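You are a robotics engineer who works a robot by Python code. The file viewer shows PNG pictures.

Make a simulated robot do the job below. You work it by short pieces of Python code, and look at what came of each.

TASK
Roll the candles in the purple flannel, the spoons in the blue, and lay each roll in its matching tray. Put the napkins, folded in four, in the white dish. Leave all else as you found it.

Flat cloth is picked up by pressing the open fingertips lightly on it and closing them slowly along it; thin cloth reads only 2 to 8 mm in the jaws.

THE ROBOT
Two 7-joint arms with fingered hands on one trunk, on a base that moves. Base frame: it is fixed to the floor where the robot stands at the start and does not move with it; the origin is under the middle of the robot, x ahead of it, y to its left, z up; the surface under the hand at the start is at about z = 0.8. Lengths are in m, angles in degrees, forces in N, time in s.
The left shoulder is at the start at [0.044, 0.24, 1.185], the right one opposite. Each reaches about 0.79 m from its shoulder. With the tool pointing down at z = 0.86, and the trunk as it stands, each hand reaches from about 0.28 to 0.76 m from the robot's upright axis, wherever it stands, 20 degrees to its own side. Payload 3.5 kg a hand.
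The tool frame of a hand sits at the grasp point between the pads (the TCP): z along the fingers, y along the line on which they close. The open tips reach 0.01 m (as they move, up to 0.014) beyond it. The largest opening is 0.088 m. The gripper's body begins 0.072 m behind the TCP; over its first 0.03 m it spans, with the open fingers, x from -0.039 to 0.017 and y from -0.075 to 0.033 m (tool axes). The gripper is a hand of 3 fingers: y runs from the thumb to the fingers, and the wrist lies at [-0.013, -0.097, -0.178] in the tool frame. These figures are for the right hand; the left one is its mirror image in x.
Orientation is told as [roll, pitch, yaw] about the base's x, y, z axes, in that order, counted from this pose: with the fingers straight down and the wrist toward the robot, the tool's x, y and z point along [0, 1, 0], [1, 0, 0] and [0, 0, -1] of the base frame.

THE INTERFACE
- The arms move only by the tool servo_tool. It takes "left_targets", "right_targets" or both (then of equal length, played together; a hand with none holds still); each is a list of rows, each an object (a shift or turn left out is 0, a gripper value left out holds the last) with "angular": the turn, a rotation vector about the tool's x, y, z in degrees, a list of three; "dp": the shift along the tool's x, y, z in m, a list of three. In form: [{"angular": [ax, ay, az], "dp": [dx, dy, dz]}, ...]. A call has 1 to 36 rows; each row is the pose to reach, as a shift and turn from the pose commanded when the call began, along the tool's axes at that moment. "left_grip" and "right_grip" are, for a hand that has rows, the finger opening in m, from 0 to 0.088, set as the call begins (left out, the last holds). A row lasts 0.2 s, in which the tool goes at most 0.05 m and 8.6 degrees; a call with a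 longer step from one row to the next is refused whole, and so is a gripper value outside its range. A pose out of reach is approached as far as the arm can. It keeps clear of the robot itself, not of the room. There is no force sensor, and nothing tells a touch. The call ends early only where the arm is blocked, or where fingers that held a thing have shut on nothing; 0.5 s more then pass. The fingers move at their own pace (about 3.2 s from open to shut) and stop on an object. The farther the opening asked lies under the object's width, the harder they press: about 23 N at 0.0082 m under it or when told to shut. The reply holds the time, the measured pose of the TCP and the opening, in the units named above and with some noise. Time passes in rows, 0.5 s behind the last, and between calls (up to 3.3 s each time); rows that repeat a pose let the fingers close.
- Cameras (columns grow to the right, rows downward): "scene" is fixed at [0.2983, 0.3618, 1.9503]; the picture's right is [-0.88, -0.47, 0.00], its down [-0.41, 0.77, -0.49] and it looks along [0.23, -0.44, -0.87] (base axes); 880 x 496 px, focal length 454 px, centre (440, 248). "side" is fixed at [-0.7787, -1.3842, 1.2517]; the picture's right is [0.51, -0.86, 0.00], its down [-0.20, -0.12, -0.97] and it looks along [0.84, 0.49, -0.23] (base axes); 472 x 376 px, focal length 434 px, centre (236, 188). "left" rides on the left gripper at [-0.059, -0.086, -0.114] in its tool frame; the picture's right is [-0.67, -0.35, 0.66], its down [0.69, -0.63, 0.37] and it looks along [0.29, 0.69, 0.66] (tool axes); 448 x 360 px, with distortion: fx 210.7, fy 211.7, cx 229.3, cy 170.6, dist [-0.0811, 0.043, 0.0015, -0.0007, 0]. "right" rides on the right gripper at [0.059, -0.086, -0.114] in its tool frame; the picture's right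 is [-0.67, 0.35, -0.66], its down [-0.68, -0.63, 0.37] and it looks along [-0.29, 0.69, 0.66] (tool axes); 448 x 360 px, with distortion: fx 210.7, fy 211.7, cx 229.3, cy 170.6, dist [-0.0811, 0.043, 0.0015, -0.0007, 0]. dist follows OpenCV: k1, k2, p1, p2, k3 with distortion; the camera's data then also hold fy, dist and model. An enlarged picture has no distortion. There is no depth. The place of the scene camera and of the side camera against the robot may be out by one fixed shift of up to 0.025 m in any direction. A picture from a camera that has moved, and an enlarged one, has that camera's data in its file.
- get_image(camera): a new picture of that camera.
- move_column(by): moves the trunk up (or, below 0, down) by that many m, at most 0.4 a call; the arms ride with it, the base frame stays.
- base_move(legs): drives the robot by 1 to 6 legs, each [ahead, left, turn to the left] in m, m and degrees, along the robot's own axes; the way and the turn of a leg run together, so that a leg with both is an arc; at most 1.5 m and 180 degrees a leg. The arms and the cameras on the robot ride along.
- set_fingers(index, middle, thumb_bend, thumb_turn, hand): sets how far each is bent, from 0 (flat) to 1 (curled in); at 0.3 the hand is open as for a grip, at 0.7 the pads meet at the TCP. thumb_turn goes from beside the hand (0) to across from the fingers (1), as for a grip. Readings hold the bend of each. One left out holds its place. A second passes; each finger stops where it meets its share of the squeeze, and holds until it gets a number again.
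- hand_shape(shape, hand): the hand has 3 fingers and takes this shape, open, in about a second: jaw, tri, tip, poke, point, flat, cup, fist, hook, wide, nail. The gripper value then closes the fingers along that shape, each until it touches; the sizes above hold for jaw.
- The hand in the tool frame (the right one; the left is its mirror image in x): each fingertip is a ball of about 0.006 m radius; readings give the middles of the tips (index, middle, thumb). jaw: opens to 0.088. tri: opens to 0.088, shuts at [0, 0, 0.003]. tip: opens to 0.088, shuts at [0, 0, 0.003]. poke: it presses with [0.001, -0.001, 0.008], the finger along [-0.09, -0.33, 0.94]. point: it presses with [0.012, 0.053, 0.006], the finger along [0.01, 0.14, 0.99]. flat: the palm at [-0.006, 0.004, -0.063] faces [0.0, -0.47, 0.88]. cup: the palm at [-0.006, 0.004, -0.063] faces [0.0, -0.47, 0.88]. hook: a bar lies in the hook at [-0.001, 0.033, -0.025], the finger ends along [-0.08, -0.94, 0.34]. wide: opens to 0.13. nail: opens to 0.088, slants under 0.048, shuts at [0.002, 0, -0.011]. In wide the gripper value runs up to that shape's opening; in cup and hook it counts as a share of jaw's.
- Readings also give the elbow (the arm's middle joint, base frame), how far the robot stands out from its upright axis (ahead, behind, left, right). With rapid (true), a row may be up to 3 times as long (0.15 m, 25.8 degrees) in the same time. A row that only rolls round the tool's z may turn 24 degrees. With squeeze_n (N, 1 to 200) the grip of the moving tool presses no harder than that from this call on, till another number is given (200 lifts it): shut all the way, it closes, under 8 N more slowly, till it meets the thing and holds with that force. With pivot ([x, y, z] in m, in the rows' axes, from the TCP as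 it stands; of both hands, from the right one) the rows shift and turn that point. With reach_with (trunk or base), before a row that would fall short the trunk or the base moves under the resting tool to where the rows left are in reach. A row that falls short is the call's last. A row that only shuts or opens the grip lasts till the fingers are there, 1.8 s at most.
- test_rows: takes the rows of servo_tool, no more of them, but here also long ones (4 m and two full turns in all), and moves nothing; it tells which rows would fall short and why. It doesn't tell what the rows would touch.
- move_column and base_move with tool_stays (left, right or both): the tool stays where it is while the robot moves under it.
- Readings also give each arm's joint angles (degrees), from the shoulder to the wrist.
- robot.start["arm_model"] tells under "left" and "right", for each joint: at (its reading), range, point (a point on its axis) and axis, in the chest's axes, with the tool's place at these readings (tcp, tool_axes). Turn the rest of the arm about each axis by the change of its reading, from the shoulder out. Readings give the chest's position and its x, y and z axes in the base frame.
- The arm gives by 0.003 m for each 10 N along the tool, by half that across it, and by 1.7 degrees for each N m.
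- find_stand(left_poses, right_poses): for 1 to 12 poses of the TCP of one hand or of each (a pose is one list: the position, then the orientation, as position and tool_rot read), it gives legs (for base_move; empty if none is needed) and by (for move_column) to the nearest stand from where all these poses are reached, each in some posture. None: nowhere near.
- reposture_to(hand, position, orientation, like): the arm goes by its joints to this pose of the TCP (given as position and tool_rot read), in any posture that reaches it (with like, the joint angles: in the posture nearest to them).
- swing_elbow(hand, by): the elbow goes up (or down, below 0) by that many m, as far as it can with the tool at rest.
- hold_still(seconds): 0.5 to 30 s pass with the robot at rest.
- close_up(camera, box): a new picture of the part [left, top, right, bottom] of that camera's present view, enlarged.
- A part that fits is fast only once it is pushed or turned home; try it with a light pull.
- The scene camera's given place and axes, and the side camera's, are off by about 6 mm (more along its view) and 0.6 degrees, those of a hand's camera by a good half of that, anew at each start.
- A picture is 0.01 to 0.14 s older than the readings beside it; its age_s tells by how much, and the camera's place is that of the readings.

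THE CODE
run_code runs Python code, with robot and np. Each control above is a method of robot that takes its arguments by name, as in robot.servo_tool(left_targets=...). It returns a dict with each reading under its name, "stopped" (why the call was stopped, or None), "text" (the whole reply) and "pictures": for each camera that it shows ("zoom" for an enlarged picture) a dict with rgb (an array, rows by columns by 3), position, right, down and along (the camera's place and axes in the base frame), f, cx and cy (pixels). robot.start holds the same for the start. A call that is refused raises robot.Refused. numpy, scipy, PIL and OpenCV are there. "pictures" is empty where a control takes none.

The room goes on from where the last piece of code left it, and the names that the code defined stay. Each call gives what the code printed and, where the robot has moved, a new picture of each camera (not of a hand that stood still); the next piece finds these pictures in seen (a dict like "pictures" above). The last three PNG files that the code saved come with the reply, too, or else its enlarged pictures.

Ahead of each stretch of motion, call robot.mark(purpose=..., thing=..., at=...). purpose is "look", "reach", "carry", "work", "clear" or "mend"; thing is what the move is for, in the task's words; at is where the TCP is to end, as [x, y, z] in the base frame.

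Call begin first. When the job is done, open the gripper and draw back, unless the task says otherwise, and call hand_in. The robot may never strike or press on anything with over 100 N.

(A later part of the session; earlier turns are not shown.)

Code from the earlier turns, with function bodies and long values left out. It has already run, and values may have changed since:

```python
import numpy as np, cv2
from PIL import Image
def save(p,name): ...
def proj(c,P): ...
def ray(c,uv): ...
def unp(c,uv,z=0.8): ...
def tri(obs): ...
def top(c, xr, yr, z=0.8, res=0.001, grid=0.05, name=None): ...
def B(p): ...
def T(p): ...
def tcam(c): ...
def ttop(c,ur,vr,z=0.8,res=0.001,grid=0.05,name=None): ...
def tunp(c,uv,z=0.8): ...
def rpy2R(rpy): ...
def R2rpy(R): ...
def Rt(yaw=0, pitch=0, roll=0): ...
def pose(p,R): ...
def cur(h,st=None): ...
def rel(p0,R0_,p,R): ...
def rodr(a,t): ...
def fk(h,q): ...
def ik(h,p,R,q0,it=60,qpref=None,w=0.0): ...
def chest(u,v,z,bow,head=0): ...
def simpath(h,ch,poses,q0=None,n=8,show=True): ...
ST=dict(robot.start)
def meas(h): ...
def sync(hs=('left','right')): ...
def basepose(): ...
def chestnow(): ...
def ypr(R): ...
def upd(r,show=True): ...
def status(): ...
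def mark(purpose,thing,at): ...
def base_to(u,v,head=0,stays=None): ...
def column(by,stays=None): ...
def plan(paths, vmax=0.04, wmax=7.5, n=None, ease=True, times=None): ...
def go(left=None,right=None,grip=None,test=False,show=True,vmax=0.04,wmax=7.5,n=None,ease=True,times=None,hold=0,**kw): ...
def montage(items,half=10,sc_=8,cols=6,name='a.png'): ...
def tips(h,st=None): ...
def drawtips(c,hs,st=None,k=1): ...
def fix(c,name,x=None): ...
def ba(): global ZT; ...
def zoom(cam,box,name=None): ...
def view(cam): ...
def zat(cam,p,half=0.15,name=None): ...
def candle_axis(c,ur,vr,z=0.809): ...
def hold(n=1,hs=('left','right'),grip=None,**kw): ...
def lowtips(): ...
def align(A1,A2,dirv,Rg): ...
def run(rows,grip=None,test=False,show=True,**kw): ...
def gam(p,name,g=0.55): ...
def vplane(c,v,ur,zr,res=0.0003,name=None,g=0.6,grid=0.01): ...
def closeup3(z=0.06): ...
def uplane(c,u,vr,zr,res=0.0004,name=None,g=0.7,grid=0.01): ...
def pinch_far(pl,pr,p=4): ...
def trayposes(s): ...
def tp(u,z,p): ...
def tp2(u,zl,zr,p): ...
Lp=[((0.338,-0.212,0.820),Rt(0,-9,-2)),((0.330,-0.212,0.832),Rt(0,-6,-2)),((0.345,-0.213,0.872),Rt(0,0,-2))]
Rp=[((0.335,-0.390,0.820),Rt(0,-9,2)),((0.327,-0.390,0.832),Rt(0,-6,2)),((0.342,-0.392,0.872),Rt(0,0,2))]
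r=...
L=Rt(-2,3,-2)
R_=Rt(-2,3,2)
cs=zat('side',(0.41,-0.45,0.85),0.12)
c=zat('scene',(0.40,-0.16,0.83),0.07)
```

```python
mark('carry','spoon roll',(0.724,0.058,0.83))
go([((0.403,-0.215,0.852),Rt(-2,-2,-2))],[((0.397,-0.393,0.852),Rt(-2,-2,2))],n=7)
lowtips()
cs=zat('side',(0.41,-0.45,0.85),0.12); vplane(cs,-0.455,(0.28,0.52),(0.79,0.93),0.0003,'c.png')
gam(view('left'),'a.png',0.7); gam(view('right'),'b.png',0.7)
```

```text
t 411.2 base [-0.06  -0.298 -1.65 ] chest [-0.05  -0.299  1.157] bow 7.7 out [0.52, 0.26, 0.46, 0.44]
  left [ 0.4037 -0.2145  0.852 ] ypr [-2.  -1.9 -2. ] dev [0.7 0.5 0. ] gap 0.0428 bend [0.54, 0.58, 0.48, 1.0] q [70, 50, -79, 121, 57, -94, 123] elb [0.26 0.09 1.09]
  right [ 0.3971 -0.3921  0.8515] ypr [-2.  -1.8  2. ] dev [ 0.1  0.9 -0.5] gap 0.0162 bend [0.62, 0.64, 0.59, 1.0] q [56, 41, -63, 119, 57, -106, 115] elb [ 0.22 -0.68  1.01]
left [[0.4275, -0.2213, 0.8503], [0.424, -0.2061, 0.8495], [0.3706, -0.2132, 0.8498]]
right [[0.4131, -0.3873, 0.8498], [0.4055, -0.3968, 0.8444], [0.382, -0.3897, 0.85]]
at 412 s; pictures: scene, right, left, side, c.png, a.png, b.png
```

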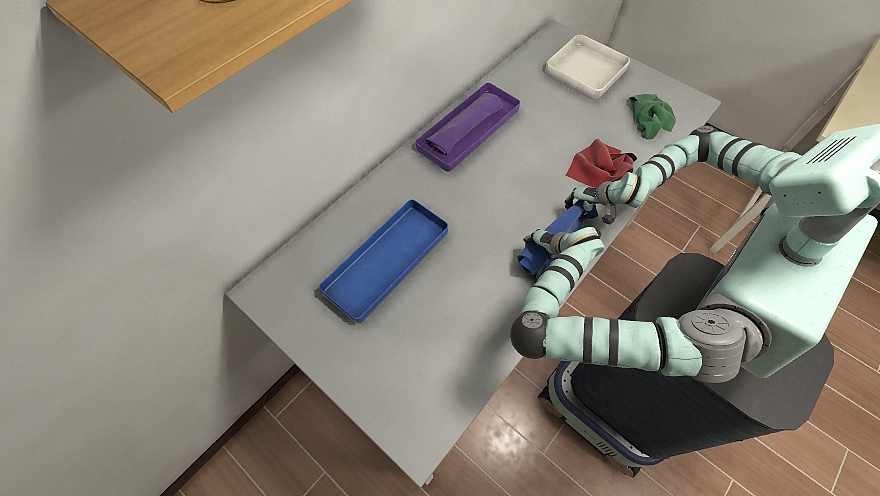

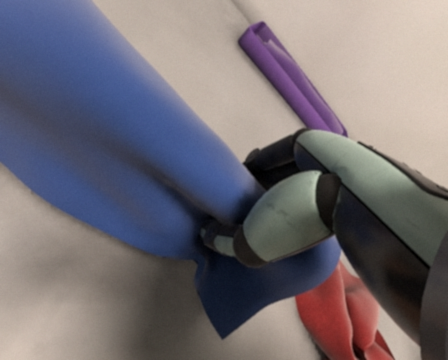

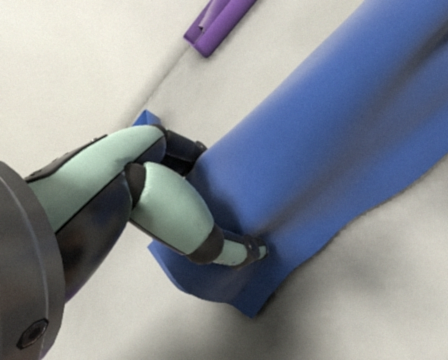

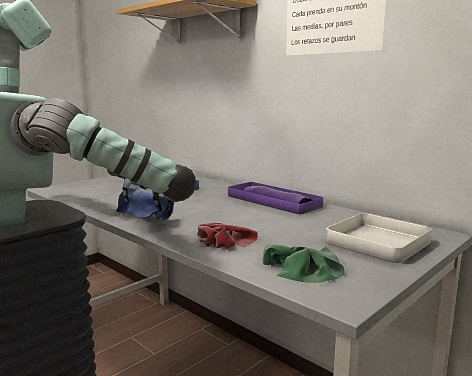

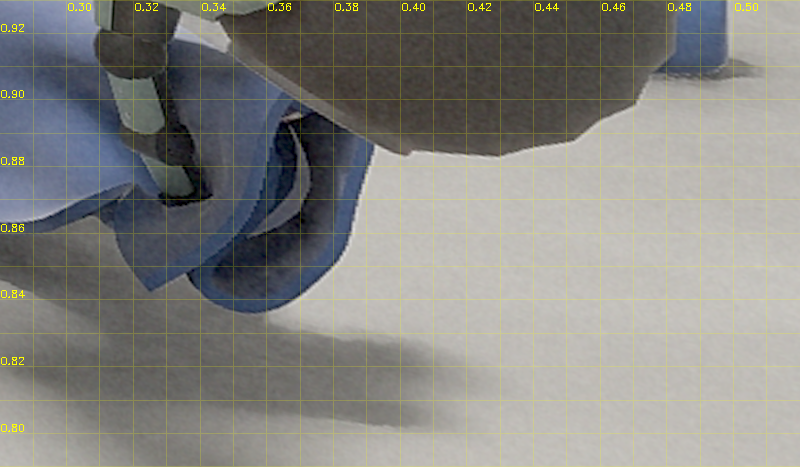

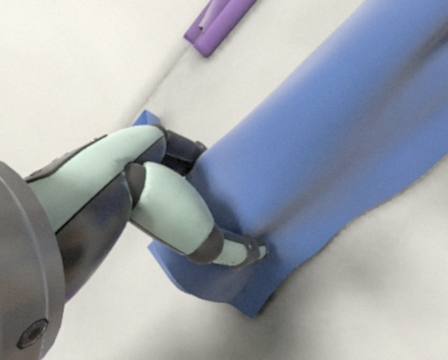

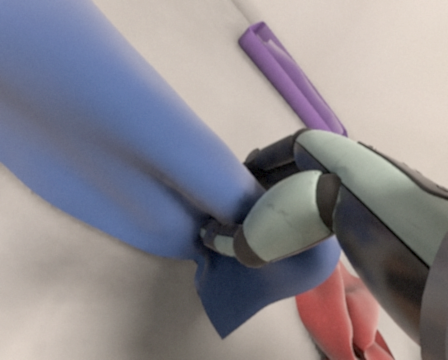

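```python
c=zat('scene',(0.72,0.06,0.83),0.2); ttop(c,(0.62,0.83),(-0.16,0.28),0.835,0.0005,0.02,'a.png')
for bu,cz,bow,cu in [(0.025,1.157,7.6,0.01),(0.025,1.12,10.1,0.028),(0.01,1.10,11.6,0.036)]:
    print('---',bu,cz)
    for h,s in (('left',1),('right',-1)):
        q=simpath(h,chestnow(),[((0.56,-0.303+s*0.089,0.95),Rt(-2,-25,-2*s))],ST[h+'_joint angles'],show=False)
        ch=chest(bu+cu,0.058,cz,bow)
        simpath(h,ch,[((0.762,0.058+s*0.089,0.866),Rt(0,-38,-2*s)),((0.72,0.058+s*0.089,0.84),Rt(0,-36,-2*s)),((0.748,0.058+s*0.089,0.83),Rt(0,-21,-2*s))],q)
```

```text
--- 0.025 1.157
left [0.762 0.147 0.866] q [ 73.  26. -80.  56.   2. -49. 120.] err 0.000 0.0 worst 0.000 elbow [0.37 0.34 1.05] wrist [0.58 0.17 0.95]
left [0.72  0.147 0.84 ] q [ 69.  30. -80.  68.   3. -58. 121.] err 0.000 0.0 worst 0.000 elbow [0.36 0.36 1.04] wrist [0.54 0.17 0.93]
left [0.748 0.147 0.83 ] q [ 78.  25. -85.  51.  31. -43.  99.] err 0.000 0.0 worst 0.000 elbow [0.38 0.32 1.07] wrist [0.59 0.17 0.96]
right [ 0.762 -0.031  0.866] q [ 68.  25. -69.  56.  -3. -48. 111.] err 0.000 0.0 worst 0.000 elbow [ 0.36 -0.22  1.03] wrist [ 0.58 -0.05  0.95]
right [ 0.72  -0.031  0.84 ] q [ 63.  28. -69.  68.  -1. -56. 111.] err 0.000 0.0 worst 0.000 elbow [ 0.35 -0.25  1.01] wrist [ 0.54 -0.05  0.93]
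right [ 0.748 -0.031  0.83 ] q [ 73.  24. -73.  51.  27. -45.  90.] err 0.000 0.0 worst 0.000 elbow [ 0.37 -0.21  1.05] wrist [ 0.59 -0.05  0.96]
--- 0.025 1.12
left [0.762 0.147 0.866] q [ 77.  34. -78.  70.   9. -58. 116.] err 0.000 0.0 worst 0.000 elbow [0.39 0.37 1.03] wrist [0.58 0.17 0.95]
left [0.72  0.147 0.84 ] q [ 72.  36. -78.  80.  10. -65. 118.] err 0.000 0.0 worst 0.000 elbow [0.38 0.39 1.02] wrist [0.54 0.17 0.93]
left [0.748 0.147 0.83 ] q [ 81.  33. -81.  66.  35. -54. 100.] err 0.000 0.0 worst 0.000 elbow [0.4  0.36 1.05] wrist [0.59 0.17 0.96]
right [ 0.762 -0.031  0.866] q [ 70.  31. -66.  70.   5. -57. 106.] err 0.000 0.0 worst 0.000 elbow [ 0.38 -0.25  1.  ] wrist [ 0.58 -0.05  0.95]
right [ 0.72  -0.031  0.84 ] q [ 65.  34. -66.  80.   6. -64. 108.] err 0.000 0.0 worst 0.000 elbow [ 0.36 -0.27  0.98] wrist [ 0.54 -0.05  0.93]
right [ 0.748 -0.031  0.83 ] q [ 74.  31. -68.  65.  31. -56.  91.] err 0.000 0.0 worst 0.000 elbow [ 0.39 -0.24  1.02] wrist [ 0.59 -0.05  0.96]
--- 0.01 1.1
left [0.762 0.147 0.866] q [ 80.  35. -77.  71.  12. -58. 113.] err 0.000 0.0 worst 0.000 elbow [0.39 0.37 1.02] wrist [0.58 0.17 0.95]
left [0.72  0.147 0.84 ] q [ 75.  38. -76.  81.  13. -65. 116.] err 0.000 0.0 worst 0.000 elbow [0.38 0.39 1.01] wrist [0.54 0.17 0.93]
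left [0.748 0.147 0.83 ] q [ 84.  34. -79.  66.  38. -54.  97.] err 0.000 0.0 worst 0.000 elbow [0.39 0.36 1.04] wrist [0.59 0.17 0.96]
right [ 0.762 -0.031  0.866] q [ 73.  32. -65.  70.   8. -57. 103.] err 0.000 0.0 worst 0.000 elbow [ 0.38 -0.25  0.99] wrist [ 0.58 -0.05  0.95]
right [ 0.72  -0.031  0.84 ] q [ 68.  35. -64.  81.   9. -64. 106.] err 0.000 0.0 worst 0.000 elbow [ 0.36 -0.27  0.97] wrist [ 0.54 -0.05  0.93]
right [ 0.748 -0.031  0.83 ] q [ 77.  32. -67.  66.  34. -58.  88.] err 0.000 0.0 worst 0.000 elbow [ 0.39 -0.24  1.01] wrist [ 0.59 -0.05  0.96]
at 412 s; pictures: a.png
```

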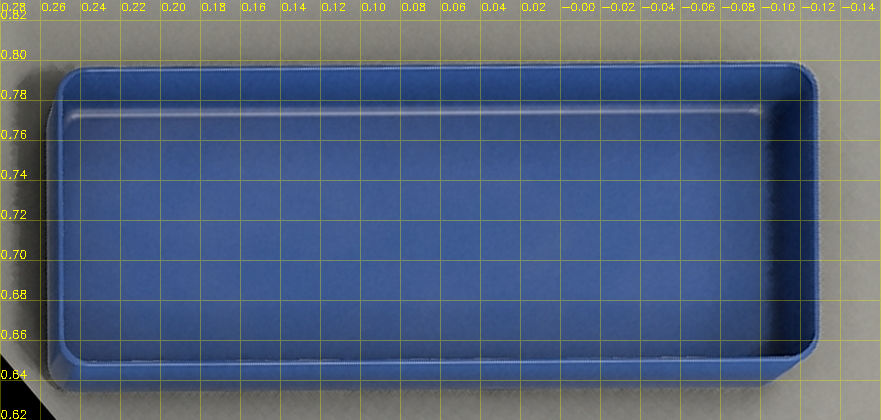

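```python
Lp=[((0.44,-0.216,0.905),Rt(-2,-10,-2)),((0.563,-0.223,0.93),Rt(-2,-25,-2))]
Rp=[((0.434,-0.394,0.905),Rt(-2,-10,2)),((0.557,-0.401,0.93),Rt(-2,-25,2))]
go(Lp,Rp,vmax=0.03,show=False)
base_to(0.018,0.055,0.4)
def bp(u,z,p,zr=None):
    return [((u,0.0615+0.089,z),Rt(0.3,p,-2)),((u,0.0615-0.089,z if zr is None else zr),Rt(0.3,p,2))]
W=[bp(0.71,0.915,-32),bp(0.757,0.890,-38),bp(0.762,0.872,-39)]
r=go([w[0] for w in W],[w[1] for w in W],vmax=0.025,test=True)
if 'every row' in r['text']: go([w[0] for w in W],[w[1] for w in W],vmax=0.025)
lowtips()
c=zat('scene',(0.73,0.06,0.85),0.2,'a.png')
c=zat('scene',(0.73,0.22,0.85),0.08); gam(c,'c.png',0.6)
cs=zat('side',(0.73,-0.09,0.85),0.12); vplane(cs,-0.09,(0.62,0.86),(0.79,0.93),0.0003,'b.png')
```

```text
t 426.3 base [0.006 0.049 0.95 ] chest [0.022 0.05  1.156] bow 7.8 out [0.66, 0.26, 0.43, 0.42]
  left [0.631  0.1519 0.9294] ypr [  0.4 -24.8  -1.8] dev [0. 0. 0.] gap 0.0378 bend [0.58, 0.6, 0.51, 0.99] q [77, 46, -77, 100, 37, -78, 113] elb [0.34 0.42 1.11]
  right [ 0.6323 -0.0251  0.9294] ypr [  0.7 -24.7   1.8] dev [0. 0. 0.] gap 0.0132 bend [0.63, 0.64, 0.61, 1.0] q [66, 40, -62, 99, 34, -83, 103] elb [ 0.34 -0.3   1.06]
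TEST 8 rows: ['every row is in reach']
t 428.6 base [0.006 0.049 0.95 ] chest [0.022 0.05  1.156] bow 7.8 out [0.78, 0.26, 0.34, 0.34]
  left [0.7618 0.1495 0.8717] ypr [ -0.2 -39.1  -1.7] dev [-0.2 -1.  -0.3] gap 0.03 bend [0.65, 0.64, 0.55, 1.0] q [75, 25, -81, 52, 0, -46, 120] elb [0.36 0.33 1.06]
  right [ 0.7615 -0.027   0.8723] ypr [  0.5 -39.2   2. ] dev [-0.5  0.5  0.3] gap 0.013 bend [0.63, 0.64, 0.61, 1.0] q [69, 23, -68, 53, -5, -46, 110] elb [ 0.35 -0.22  1.03]
left [[0.7736, 0.1439, 0.8786], [0.7743, 0.159, 0.8784], [0.7418, 0.1493, 0.8513]]
right [[0.7743, -0.0222, 0.8812], [0.7715, -0.032, 0.8712], [0.752, -0.0246, 0.8641]]
at 429 s; pictures: scene, right, left, side, a.png, c.png, b.png
```

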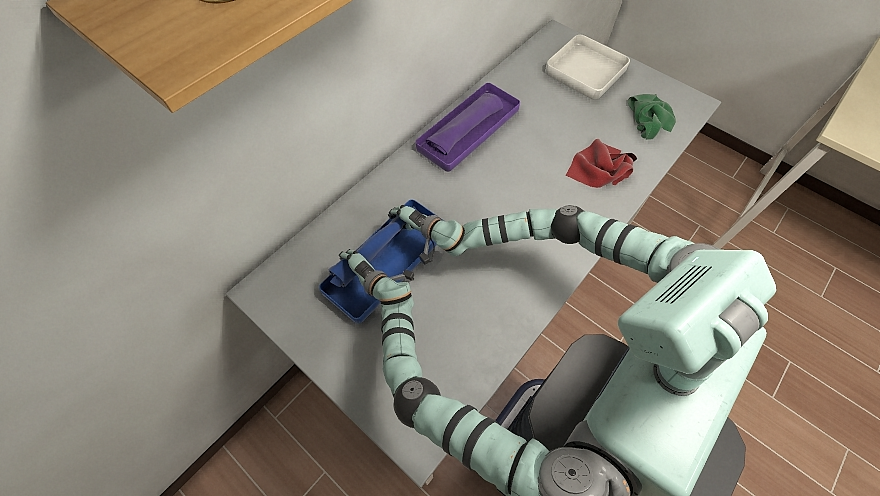

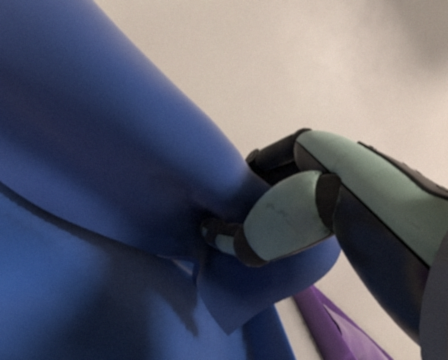

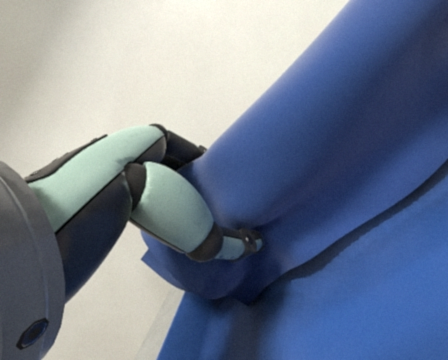

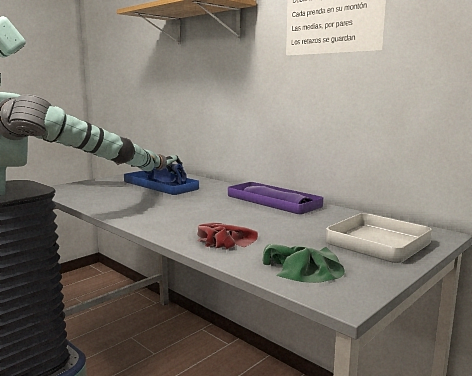

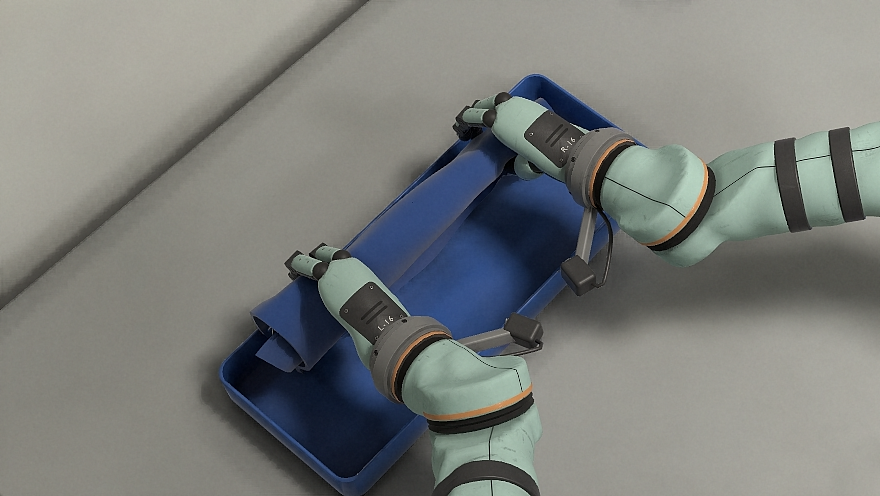

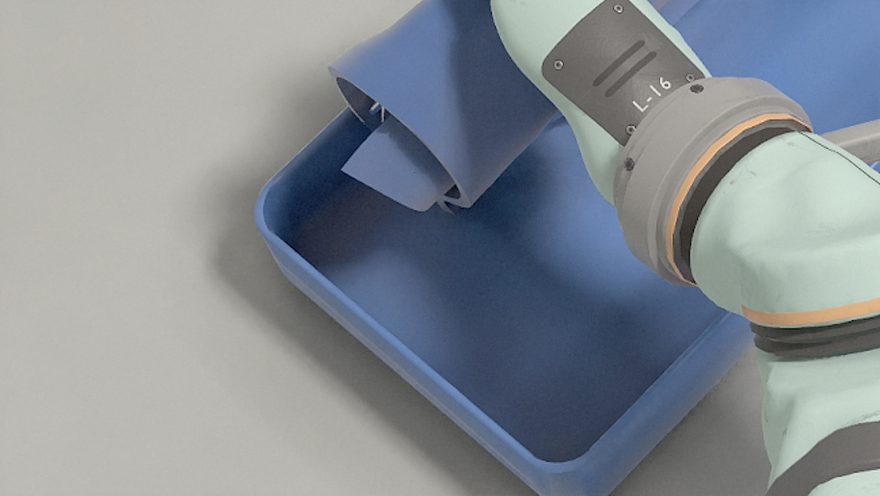

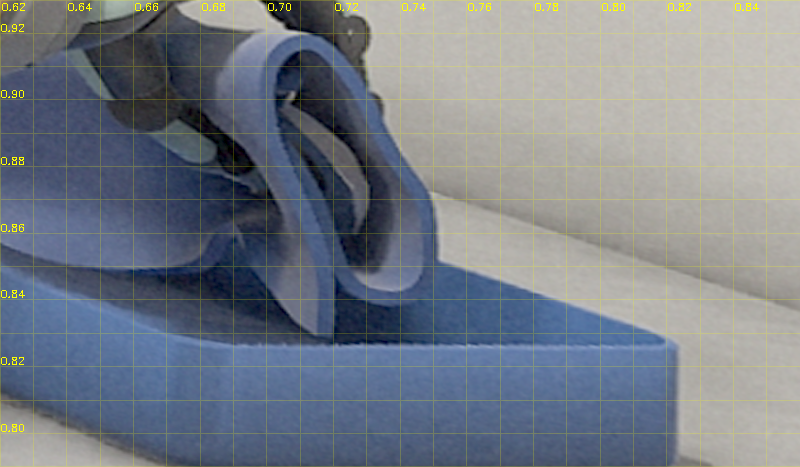

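```python
W=[bp(0.758,0.861,-39,0.857),bp(0.739,0.851,-39,0.846),bp(0.722,0.840,-37,0.837)]
go([w[0] for w in W],[w[1] for w in W],vmax=0.014); lowtips()
gam(view('right'),'a.png',0.6)
c=zat('scene',(0.72,0.22,0.83),0.08); gam(c,'c.png',0.55)
cs=zat('side',(0.73,-0.09,0.85),0.12); vplane(cs,-0.09,(0.62,0.86),(0.79,0.93),0.0003,'b.png')
```

```text
t 430.6 base [0.006 0.049 0.95 ] chest [0.021 0.051 1.156] bow 7.8 out [0.74, 0.26, 0.37, 0.36]
  left [0.7214 0.1504 0.8398] ypr [  0.2 -37.2  -2.1] dev [-0.6 -0.1 -0.2] gap 0.029 bend [0.65, 0.64, 0.55, 1.0] q [69, 29, -79, 63, 0, -54, 121] elb [0.34 0.35 1.04]
  right [ 0.722  -0.0266  0.8391] ypr [  0.4 -37.5   1.9] dev [-0.   0.9  2.1] gap 0.013 bend [0.63, 0.64, 0.62, 1.0] q [64, 26, -68, 63, -5, -53, 112] elb [ 0.34 -0.24  1.01]
left [[0.7331, 0.1453, 0.8459], [0.7341, 0.1599, 0.846], [0.7006, 0.15, 0.8216]]
right [[0.7351, -0.0218, 0.8476], [0.7319, -0.0316, 0.8377], [0.7129, -0.0241, 0.8312]]
at 434 s; pictures: scene, right, left, side, a.png, c.png, b.png
```

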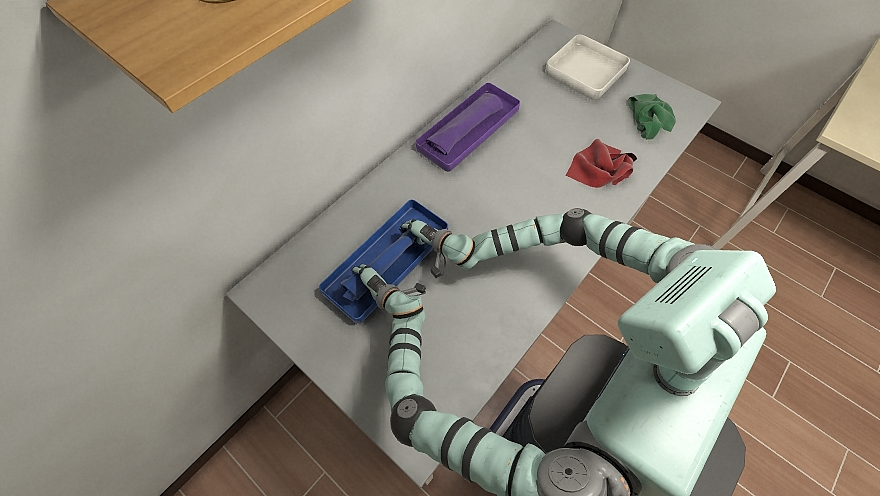

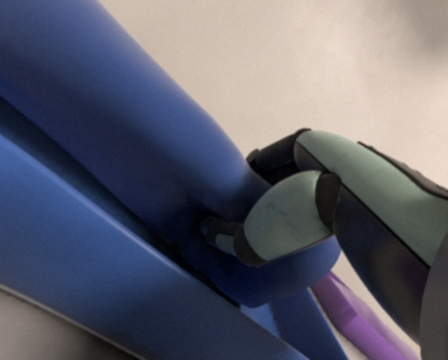

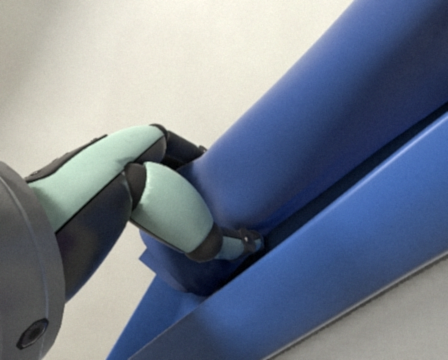

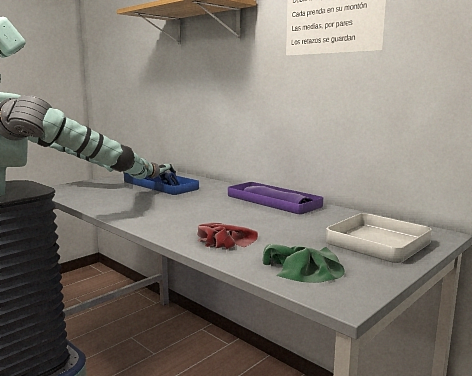

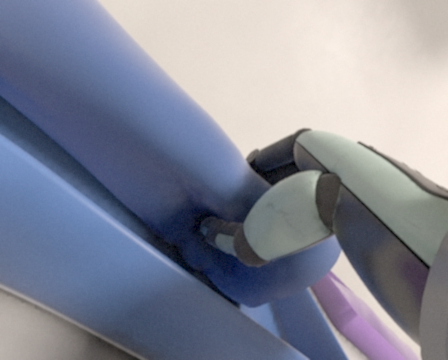

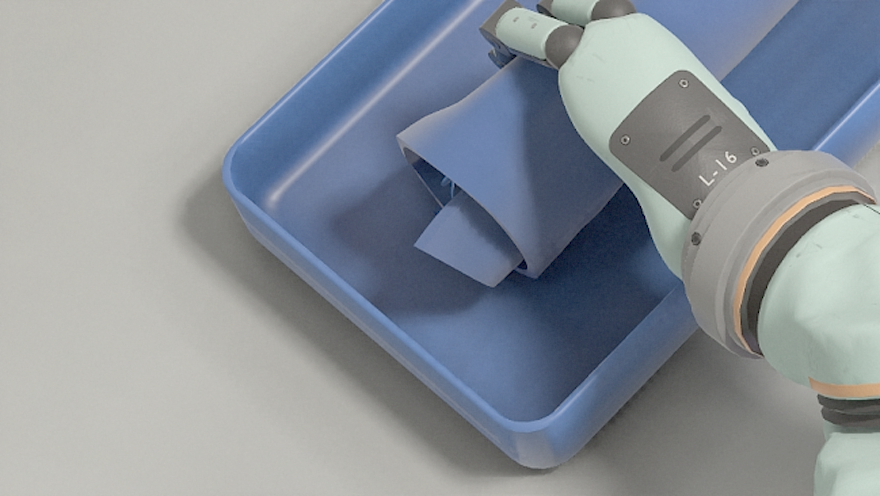

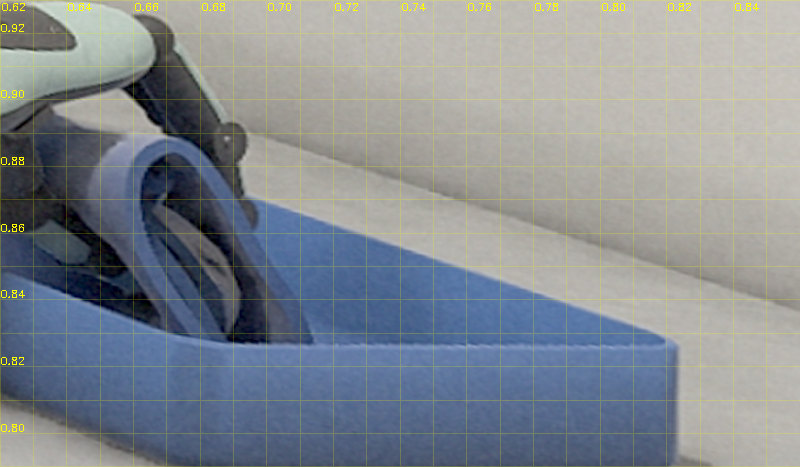

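```python
def bp2(u,zl,pl,zr,pr): return [((u,0.0615+0.089,zl),Rt(0.3,pl,-2)),((u,0.0615-0.089,zr),Rt(0.3,pr,2))]
W=[bp2(0.726,0.835,-35,0.838,-36),bp2(0.742,0.830,-31,0.838,-35),bp2(0.757,0.828,-28,0.838,-34)]
go([w[0] for w in W],[w[1] for w in W],vmax=0.01); lowtips()
gam(view('right'),'a.png',0.6)
c=zat('scene',(0.72,0.22,0.83),0.08); gam(c,'c.png',0.55)
cs=zat('side',(0.73,-0.09,0.85),0.12); vplane(cs,-0.09,(0.62,0.86),(0.79,0.93),0.0003,'b.png')
```

```text
t 440.1 base [0.006 0.049 0.95 ] chest [0.022 0.05  1.156] bow 7.8 out [0.78, 0.26, 0.32, 0.33]
  left [0.7571 0.15   0.8289] ypr [ -0.  -28.1  -1.8] dev [ 0.1 -0.5  0.9] gap 0.0145 bend [0.7, 0.68, 0.61, 1.0] q [76, 21, -83, 43, 15, -38, 105] elb [0.36 0.3  1.06]
  right [ 0.7569 -0.027   0.8391] ypr [  0.4 -34.5   2.1] dev [-0.1  0.5  1.1] gap 0.0128 bend [0.63, 0.64, 0.61, 1.0] q [69, 21, -69, 48, -2, -43, 107] elb [ 0.35 -0.2   1.03]
left [[0.7644, 0.1447, 0.8307], [0.7656, 0.1585, 0.8297], [0.745, 0.1488, 0.8216]]
right [[0.7704, -0.0222, 0.8469], [0.7675, -0.0316, 0.8376], [0.7463, -0.0251, 0.8307]]
at 441 s; pictures: scene, right, left, side, a.png, c.png, b.png
```

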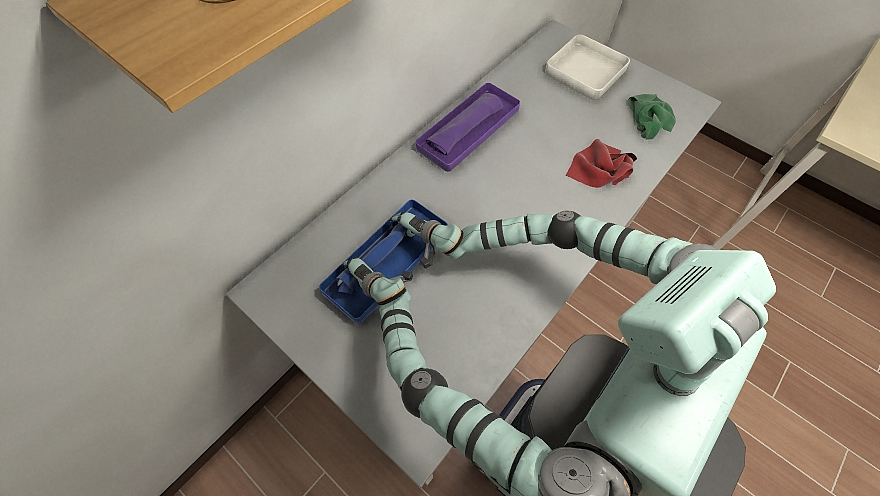

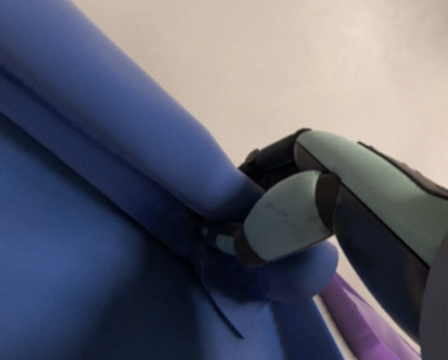

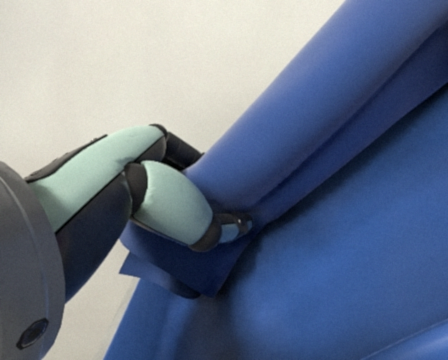

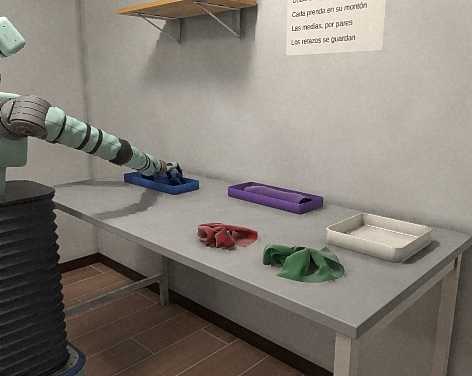

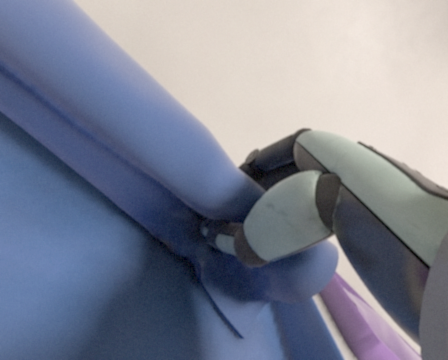

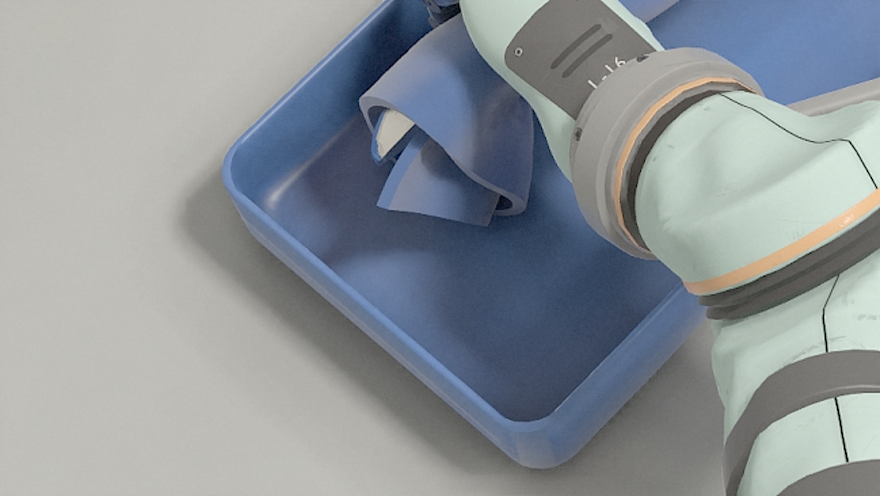

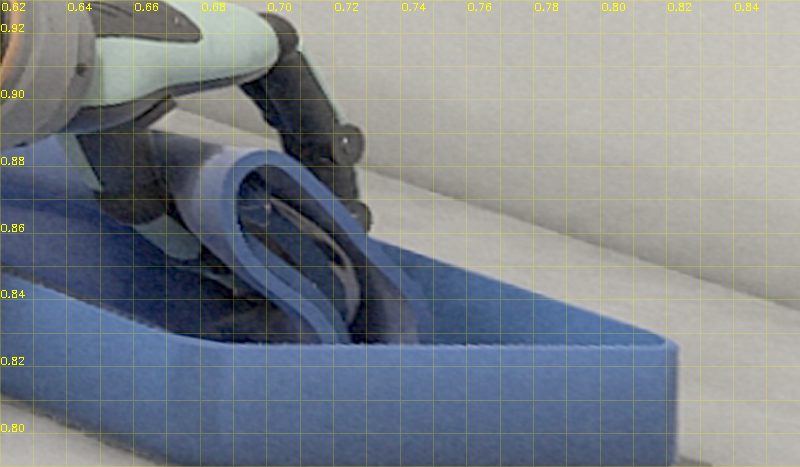

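```python
mark('clear','spoon roll',(0.69,0.06,0.9))
w=bp2(0.750,0.832,-28,0.838,-32); go([w[0]],[w[1]],grip=0.04,n=2,ease=False,show=False)
w=bp2(0.737,0.838,-28,0.840,-30); go([w[0]],[w[1]],grip=0.072,n=3,ease=False); lowtips()
c=zat('scene',(0.73,0.06,0.83),0.2); gam(c,'a.png',0.7)
c=zat('scene',(0.72,0.22,0.83),0.08); gam(c,'c.png',0.55)
cs=zat('side',(0.73,-0.09,0.85),0.12); vplane(cs,-0.09,(0.62,0.86),(0.79,0.93),0.0003,'b.png')
```

```text
t 444.0 base [0.006 0.049 0.95 ] chest [0.022 0.05  1.156] bow 7.8 out [0.78, 0.26, 0.35, 0.35]
  left [0.7362 0.1509 0.8386] ypr [  0.  -28.2  -1.8] dev [-0.8  0.4  0.6] gap 0.0714 bend [0.37, 0.38, 0.37, 0.98] q [75, 27, -83, 56, 17, -46, 109] elb [0.36 0.33 1.06]
  right [ 0.7363 -0.0272  0.8407] ypr [  0.2 -30.4   2.1] dev [-0.7  0.3  0.7] gap 0.0706 bend [0.38, 0.37, 0.38, 0.98] q [68, 25, -68, 57, 9, -49, 102] elb [ 0.35 -0.23  1.03]
left [[0.7748, 0.1457, 0.8562], [0.7739, 0.1602, 0.8557], [0.699, 0.1505, 0.8159]]
right [[0.7741, -0.0217, 0.8586], [0.7744, -0.036, 0.8582], [0.7001, -0.0271, 0.817]]
at 444 s; pictures: scene, right, left, side, a.png, c.png, b.png
```

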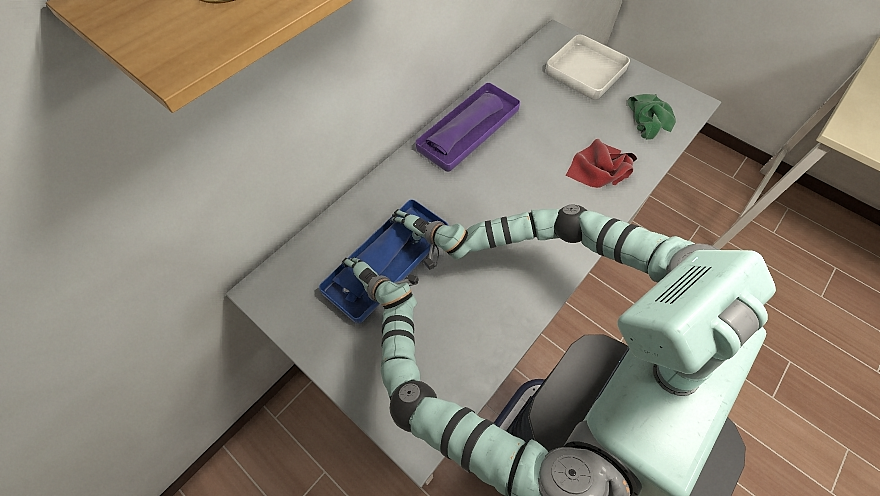

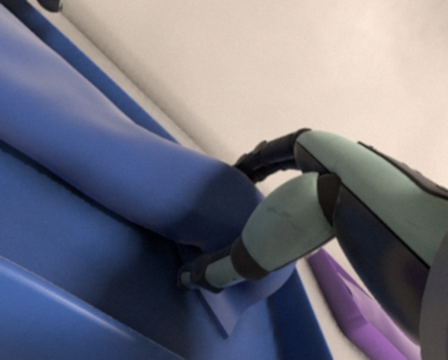

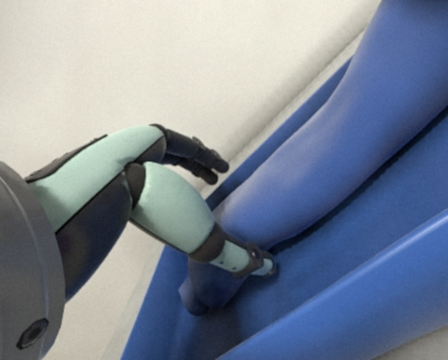

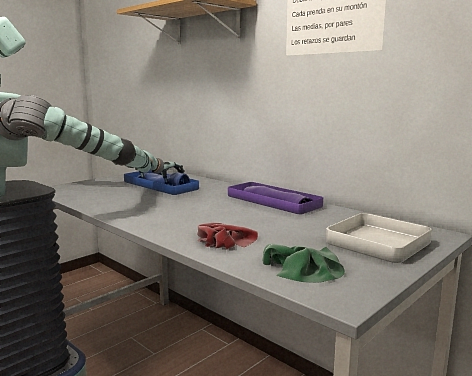

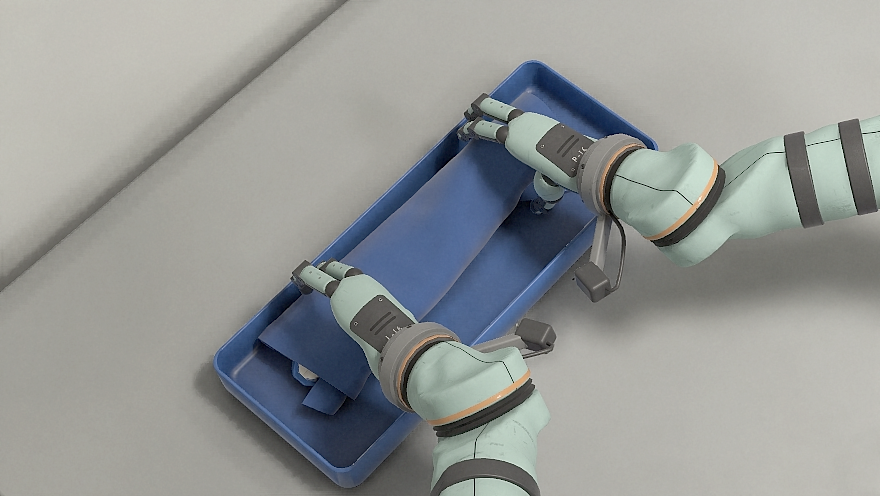

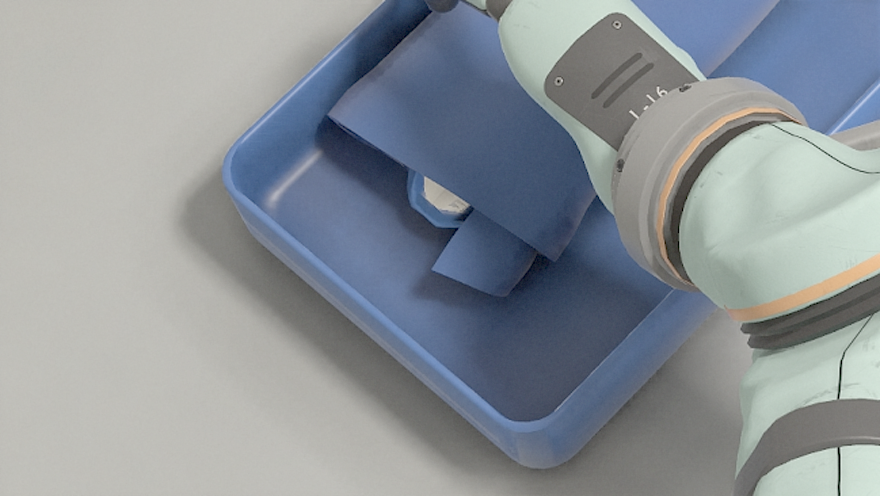

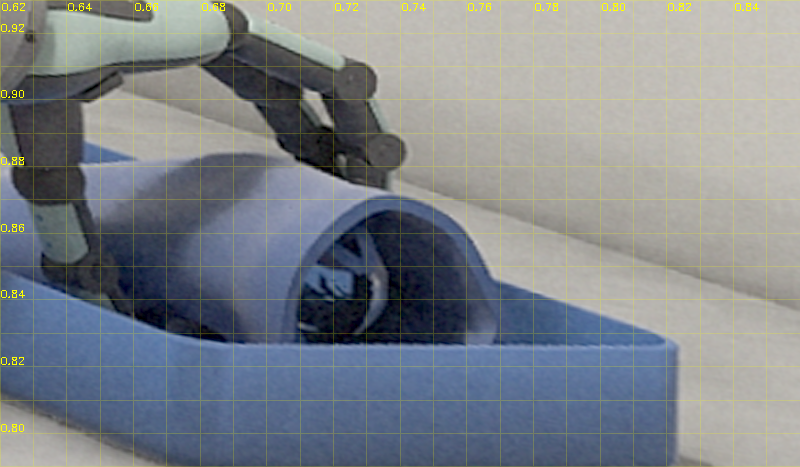

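```python
W=[bp2(0.737,0.865,-27,0.868,-29),bp2(0.72,0.905,-24,0.905,-24),bp2(0.63,0.95,-15,0.95,-15)]
go([w[0] for w in W],[w[1] for w in W],vmax=0.03)
c=zat('scene',(0.73,0.06,0.83),0.2); gam(c,'a.png',0.7); ttop(c,(0.62,0.83),(-0.16,0.28),0.82,0.0005,0.02,'c.png')
cs=zat('side',(0.73,-0.03,0.84),0.13); gam(cs,'b.png',0.6)
```

```text
t 446.1 base [0.006 0.049 0.95 ] chest [0.022 0.05  1.155] bow 7.8 out [0.68, 0.26, 0.43, 0.42]
  left [0.6291 0.1509 0.9505] ypr [  0.  -15.   -1.9] dev [-0.9  0.4  0.5] gap 0.0714 bend [0.37, 0.38, 0.38, 0.98] q [86, 48, -81, 97, 55, -75, 107] elb [0.35 0.42 1.16]
  right [ 0.6291 -0.0278  0.9509] ypr [  0.5 -15.4   1.8] dev [-0.9 -0.3  0.9] gap 0.0708 bend [0.38, 0.37, 0.38, 0.98] q [74, 42, -62, 97, 52, -86, 100] elb [ 0.35 -0.3   1.09]
at 446 s; pictures: scene, right, left, side, a.png, c.png, b.png
```

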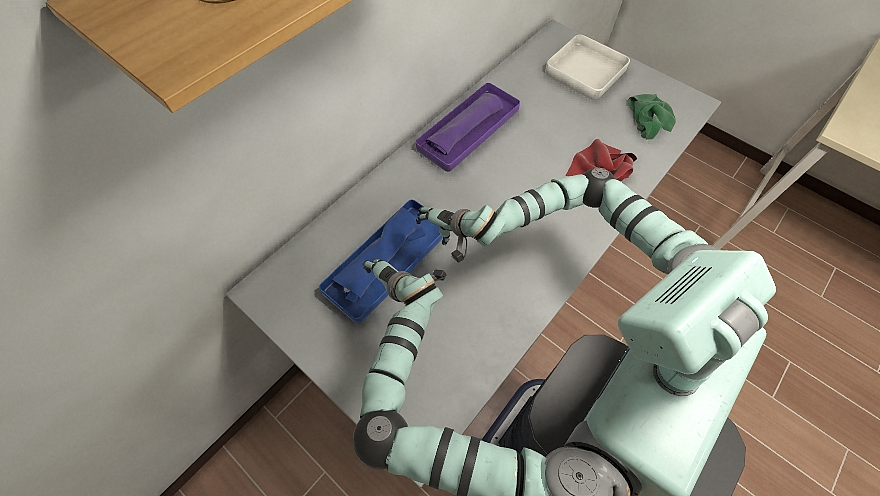

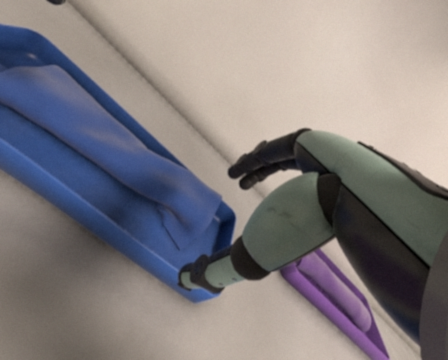

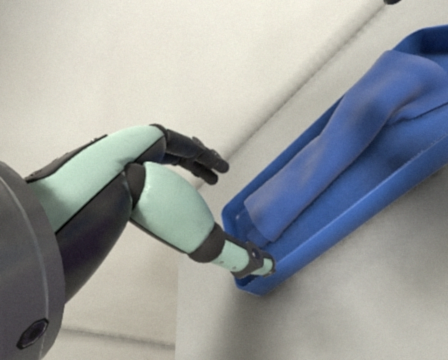

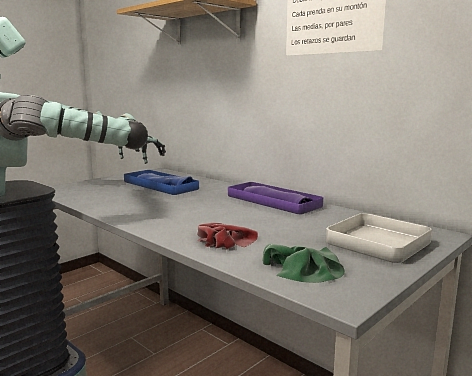

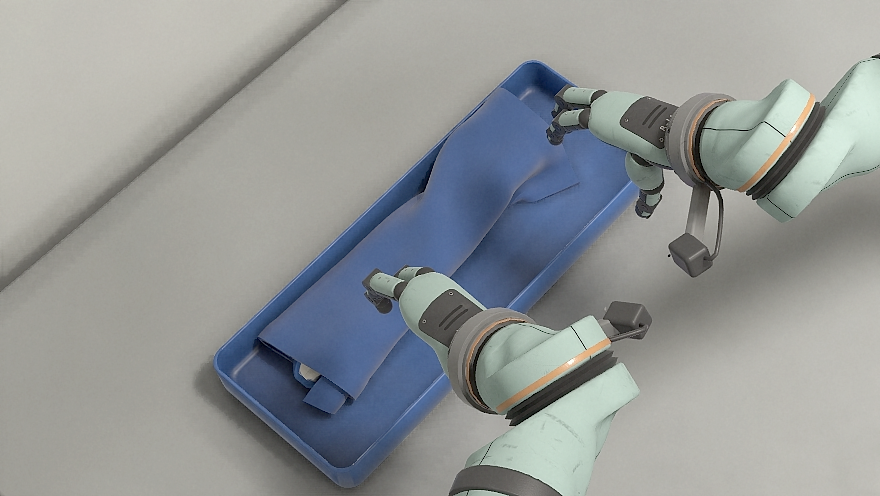

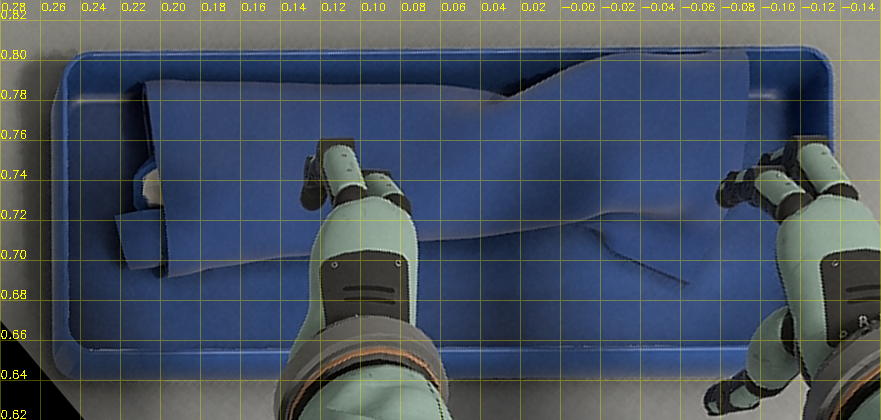

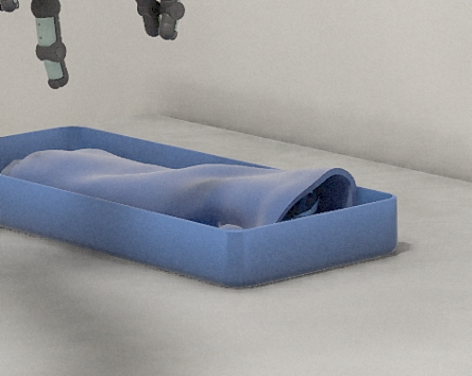

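```python
cs=zat('side',(0.76,-0.08,0.84),0.06); gam(cs,'a.png',0.45)
c=zat('scene',(0.74,0.2,0.82),0.06); gam(c,'b.png',0.5)
z=zoom('right',[110,140,250,270]); z2=zoom('left',[340,30,448,140]); z3=zoom('left',[200,170,320,290])
g=lambda p:(255*(p['rgb']/255.)**0.6).astype(np.uint8)
Image.fromarray(np.hstack([cv2.resize(g(z),(400,360)),cv2.resize(g(z2),(360,360)),cv2.resize(g(z3),(360,360))])).save('c.png')
```

```text
at 446 s; pictures: a.png, b.png, c.png
```

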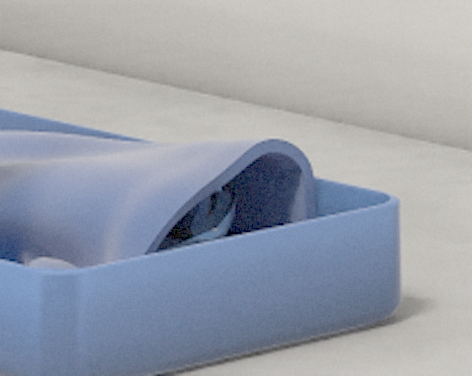

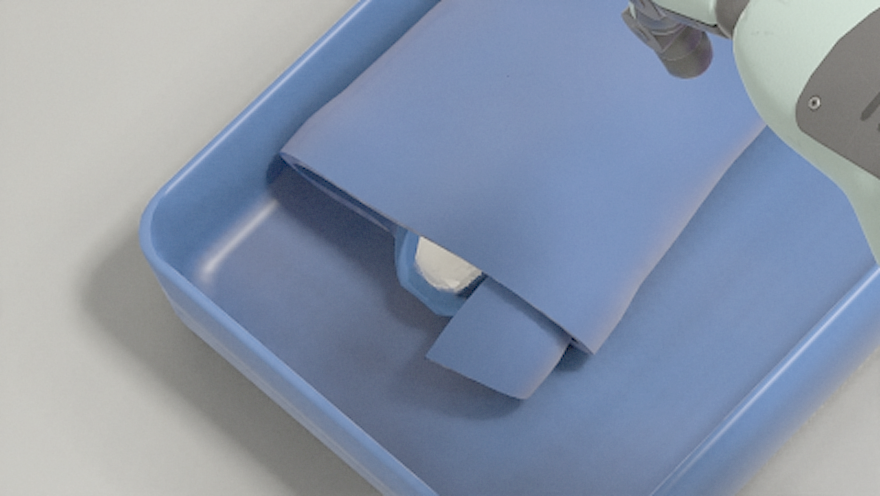

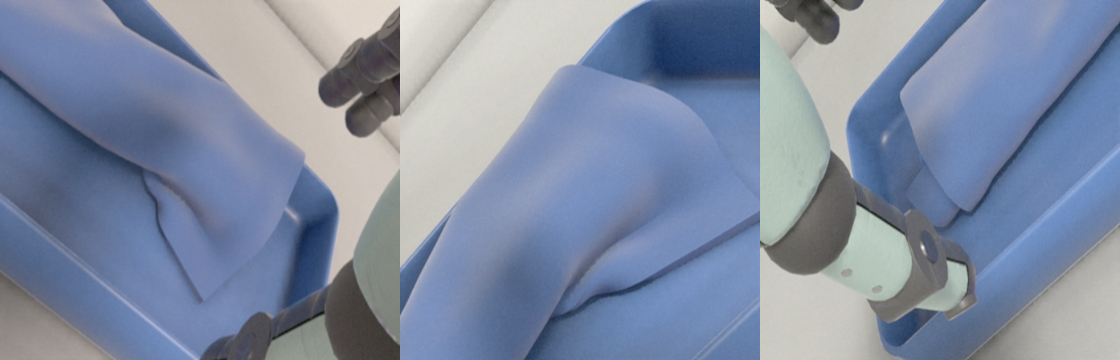

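```python
c=zat('scene',(0.74,0.2,0.82),0.06); ttop(c,(0.68,0.80),(0.17,0.26),0.812,0.0002,0.01,'a.png')
Rn=Rt(0,2,8)
Lp=[((0.69,0.215,0.895),Rt(0,-3,5)),((0.7135,0.2275,0.848),Rn)]
simpath('left',chestnow(),Lp+[((0.7135,0.2275,0.8165),Rn)],ST['left_joint angles'])
r=go(left=Lp,test=True)
mark('reach','spoon',(0.7135,0.2275,0.8165))
if 'every row' in r['text']: go(left=Lp,grip=0.044,vmax=0.03); lowtips()
c=zat('scene',(0.73,0.22,0.83),0.07); gam(c,'b.png',0.55)
```

```text
left [0.69  0.215 0.895] q [ 86.  40. -84.  68.  71. -62.  76.] err 0.000 0.0 worst 0.000 elbow [0.36 0.38 1.14] wrist [0.58 0.21 1.07]
left [0.714 0.228 0.848] q [ 84.  29. -84.  44.  78. -58.  59.] err 0.000 0.0 worst 0.000 elbow [0.37 0.33 1.11] wrist [0.62 0.22 1.03]
left [0.714 0.228 0.816] q [ 81.  25. -84.  38.  76. -54.  56.] err 0.000 0.0 worst 0.000 elbow [0.37 0.32 1.09] wrist [0.62 0.22 1.  ]
TEST 5 rows: ['every row is in reach']
t 447.9 base [0.006 0.049 0.95 ] chest [0.022 0.05  1.155] bow 7.8 out [0.76, 0.26, 0.35, 0.42]
  left [0.7128 0.2278 0.849 ] ypr [-0.1  2.   8.1] dev [-0.7  0.3  1. ] gap 0.0433 bend [0.5, 0.5, 0.5, 1.0] q [84, 30, -82, 46, 76, -59, 60] elb [0.37 0.34 1.11]
  right [ 0.6289 -0.0276  0.9516] ypr [  0.5 -15.4   1.8] dev [-1.1 -0.1  1.6] gap 0.0708 bend [0.38, 0.37, 0.38, 0.98] q [74, 42, -62, 97, 53, -86, 100] elb [ 0.35 -0.3   1.09]
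left [[0.7403, 0.2231, 0.8446], [0.7405, 0.2371, 0.8465], [0.6845, 0.2286, 0.8482]]
right [[0.67, -0.022, 0.9591], [0.6703, -0.0363, 0.9586], [0.5878, -0.0277, 0.9381]]
at 448 s; pictures: scene, left, side, a.png, b.png
```

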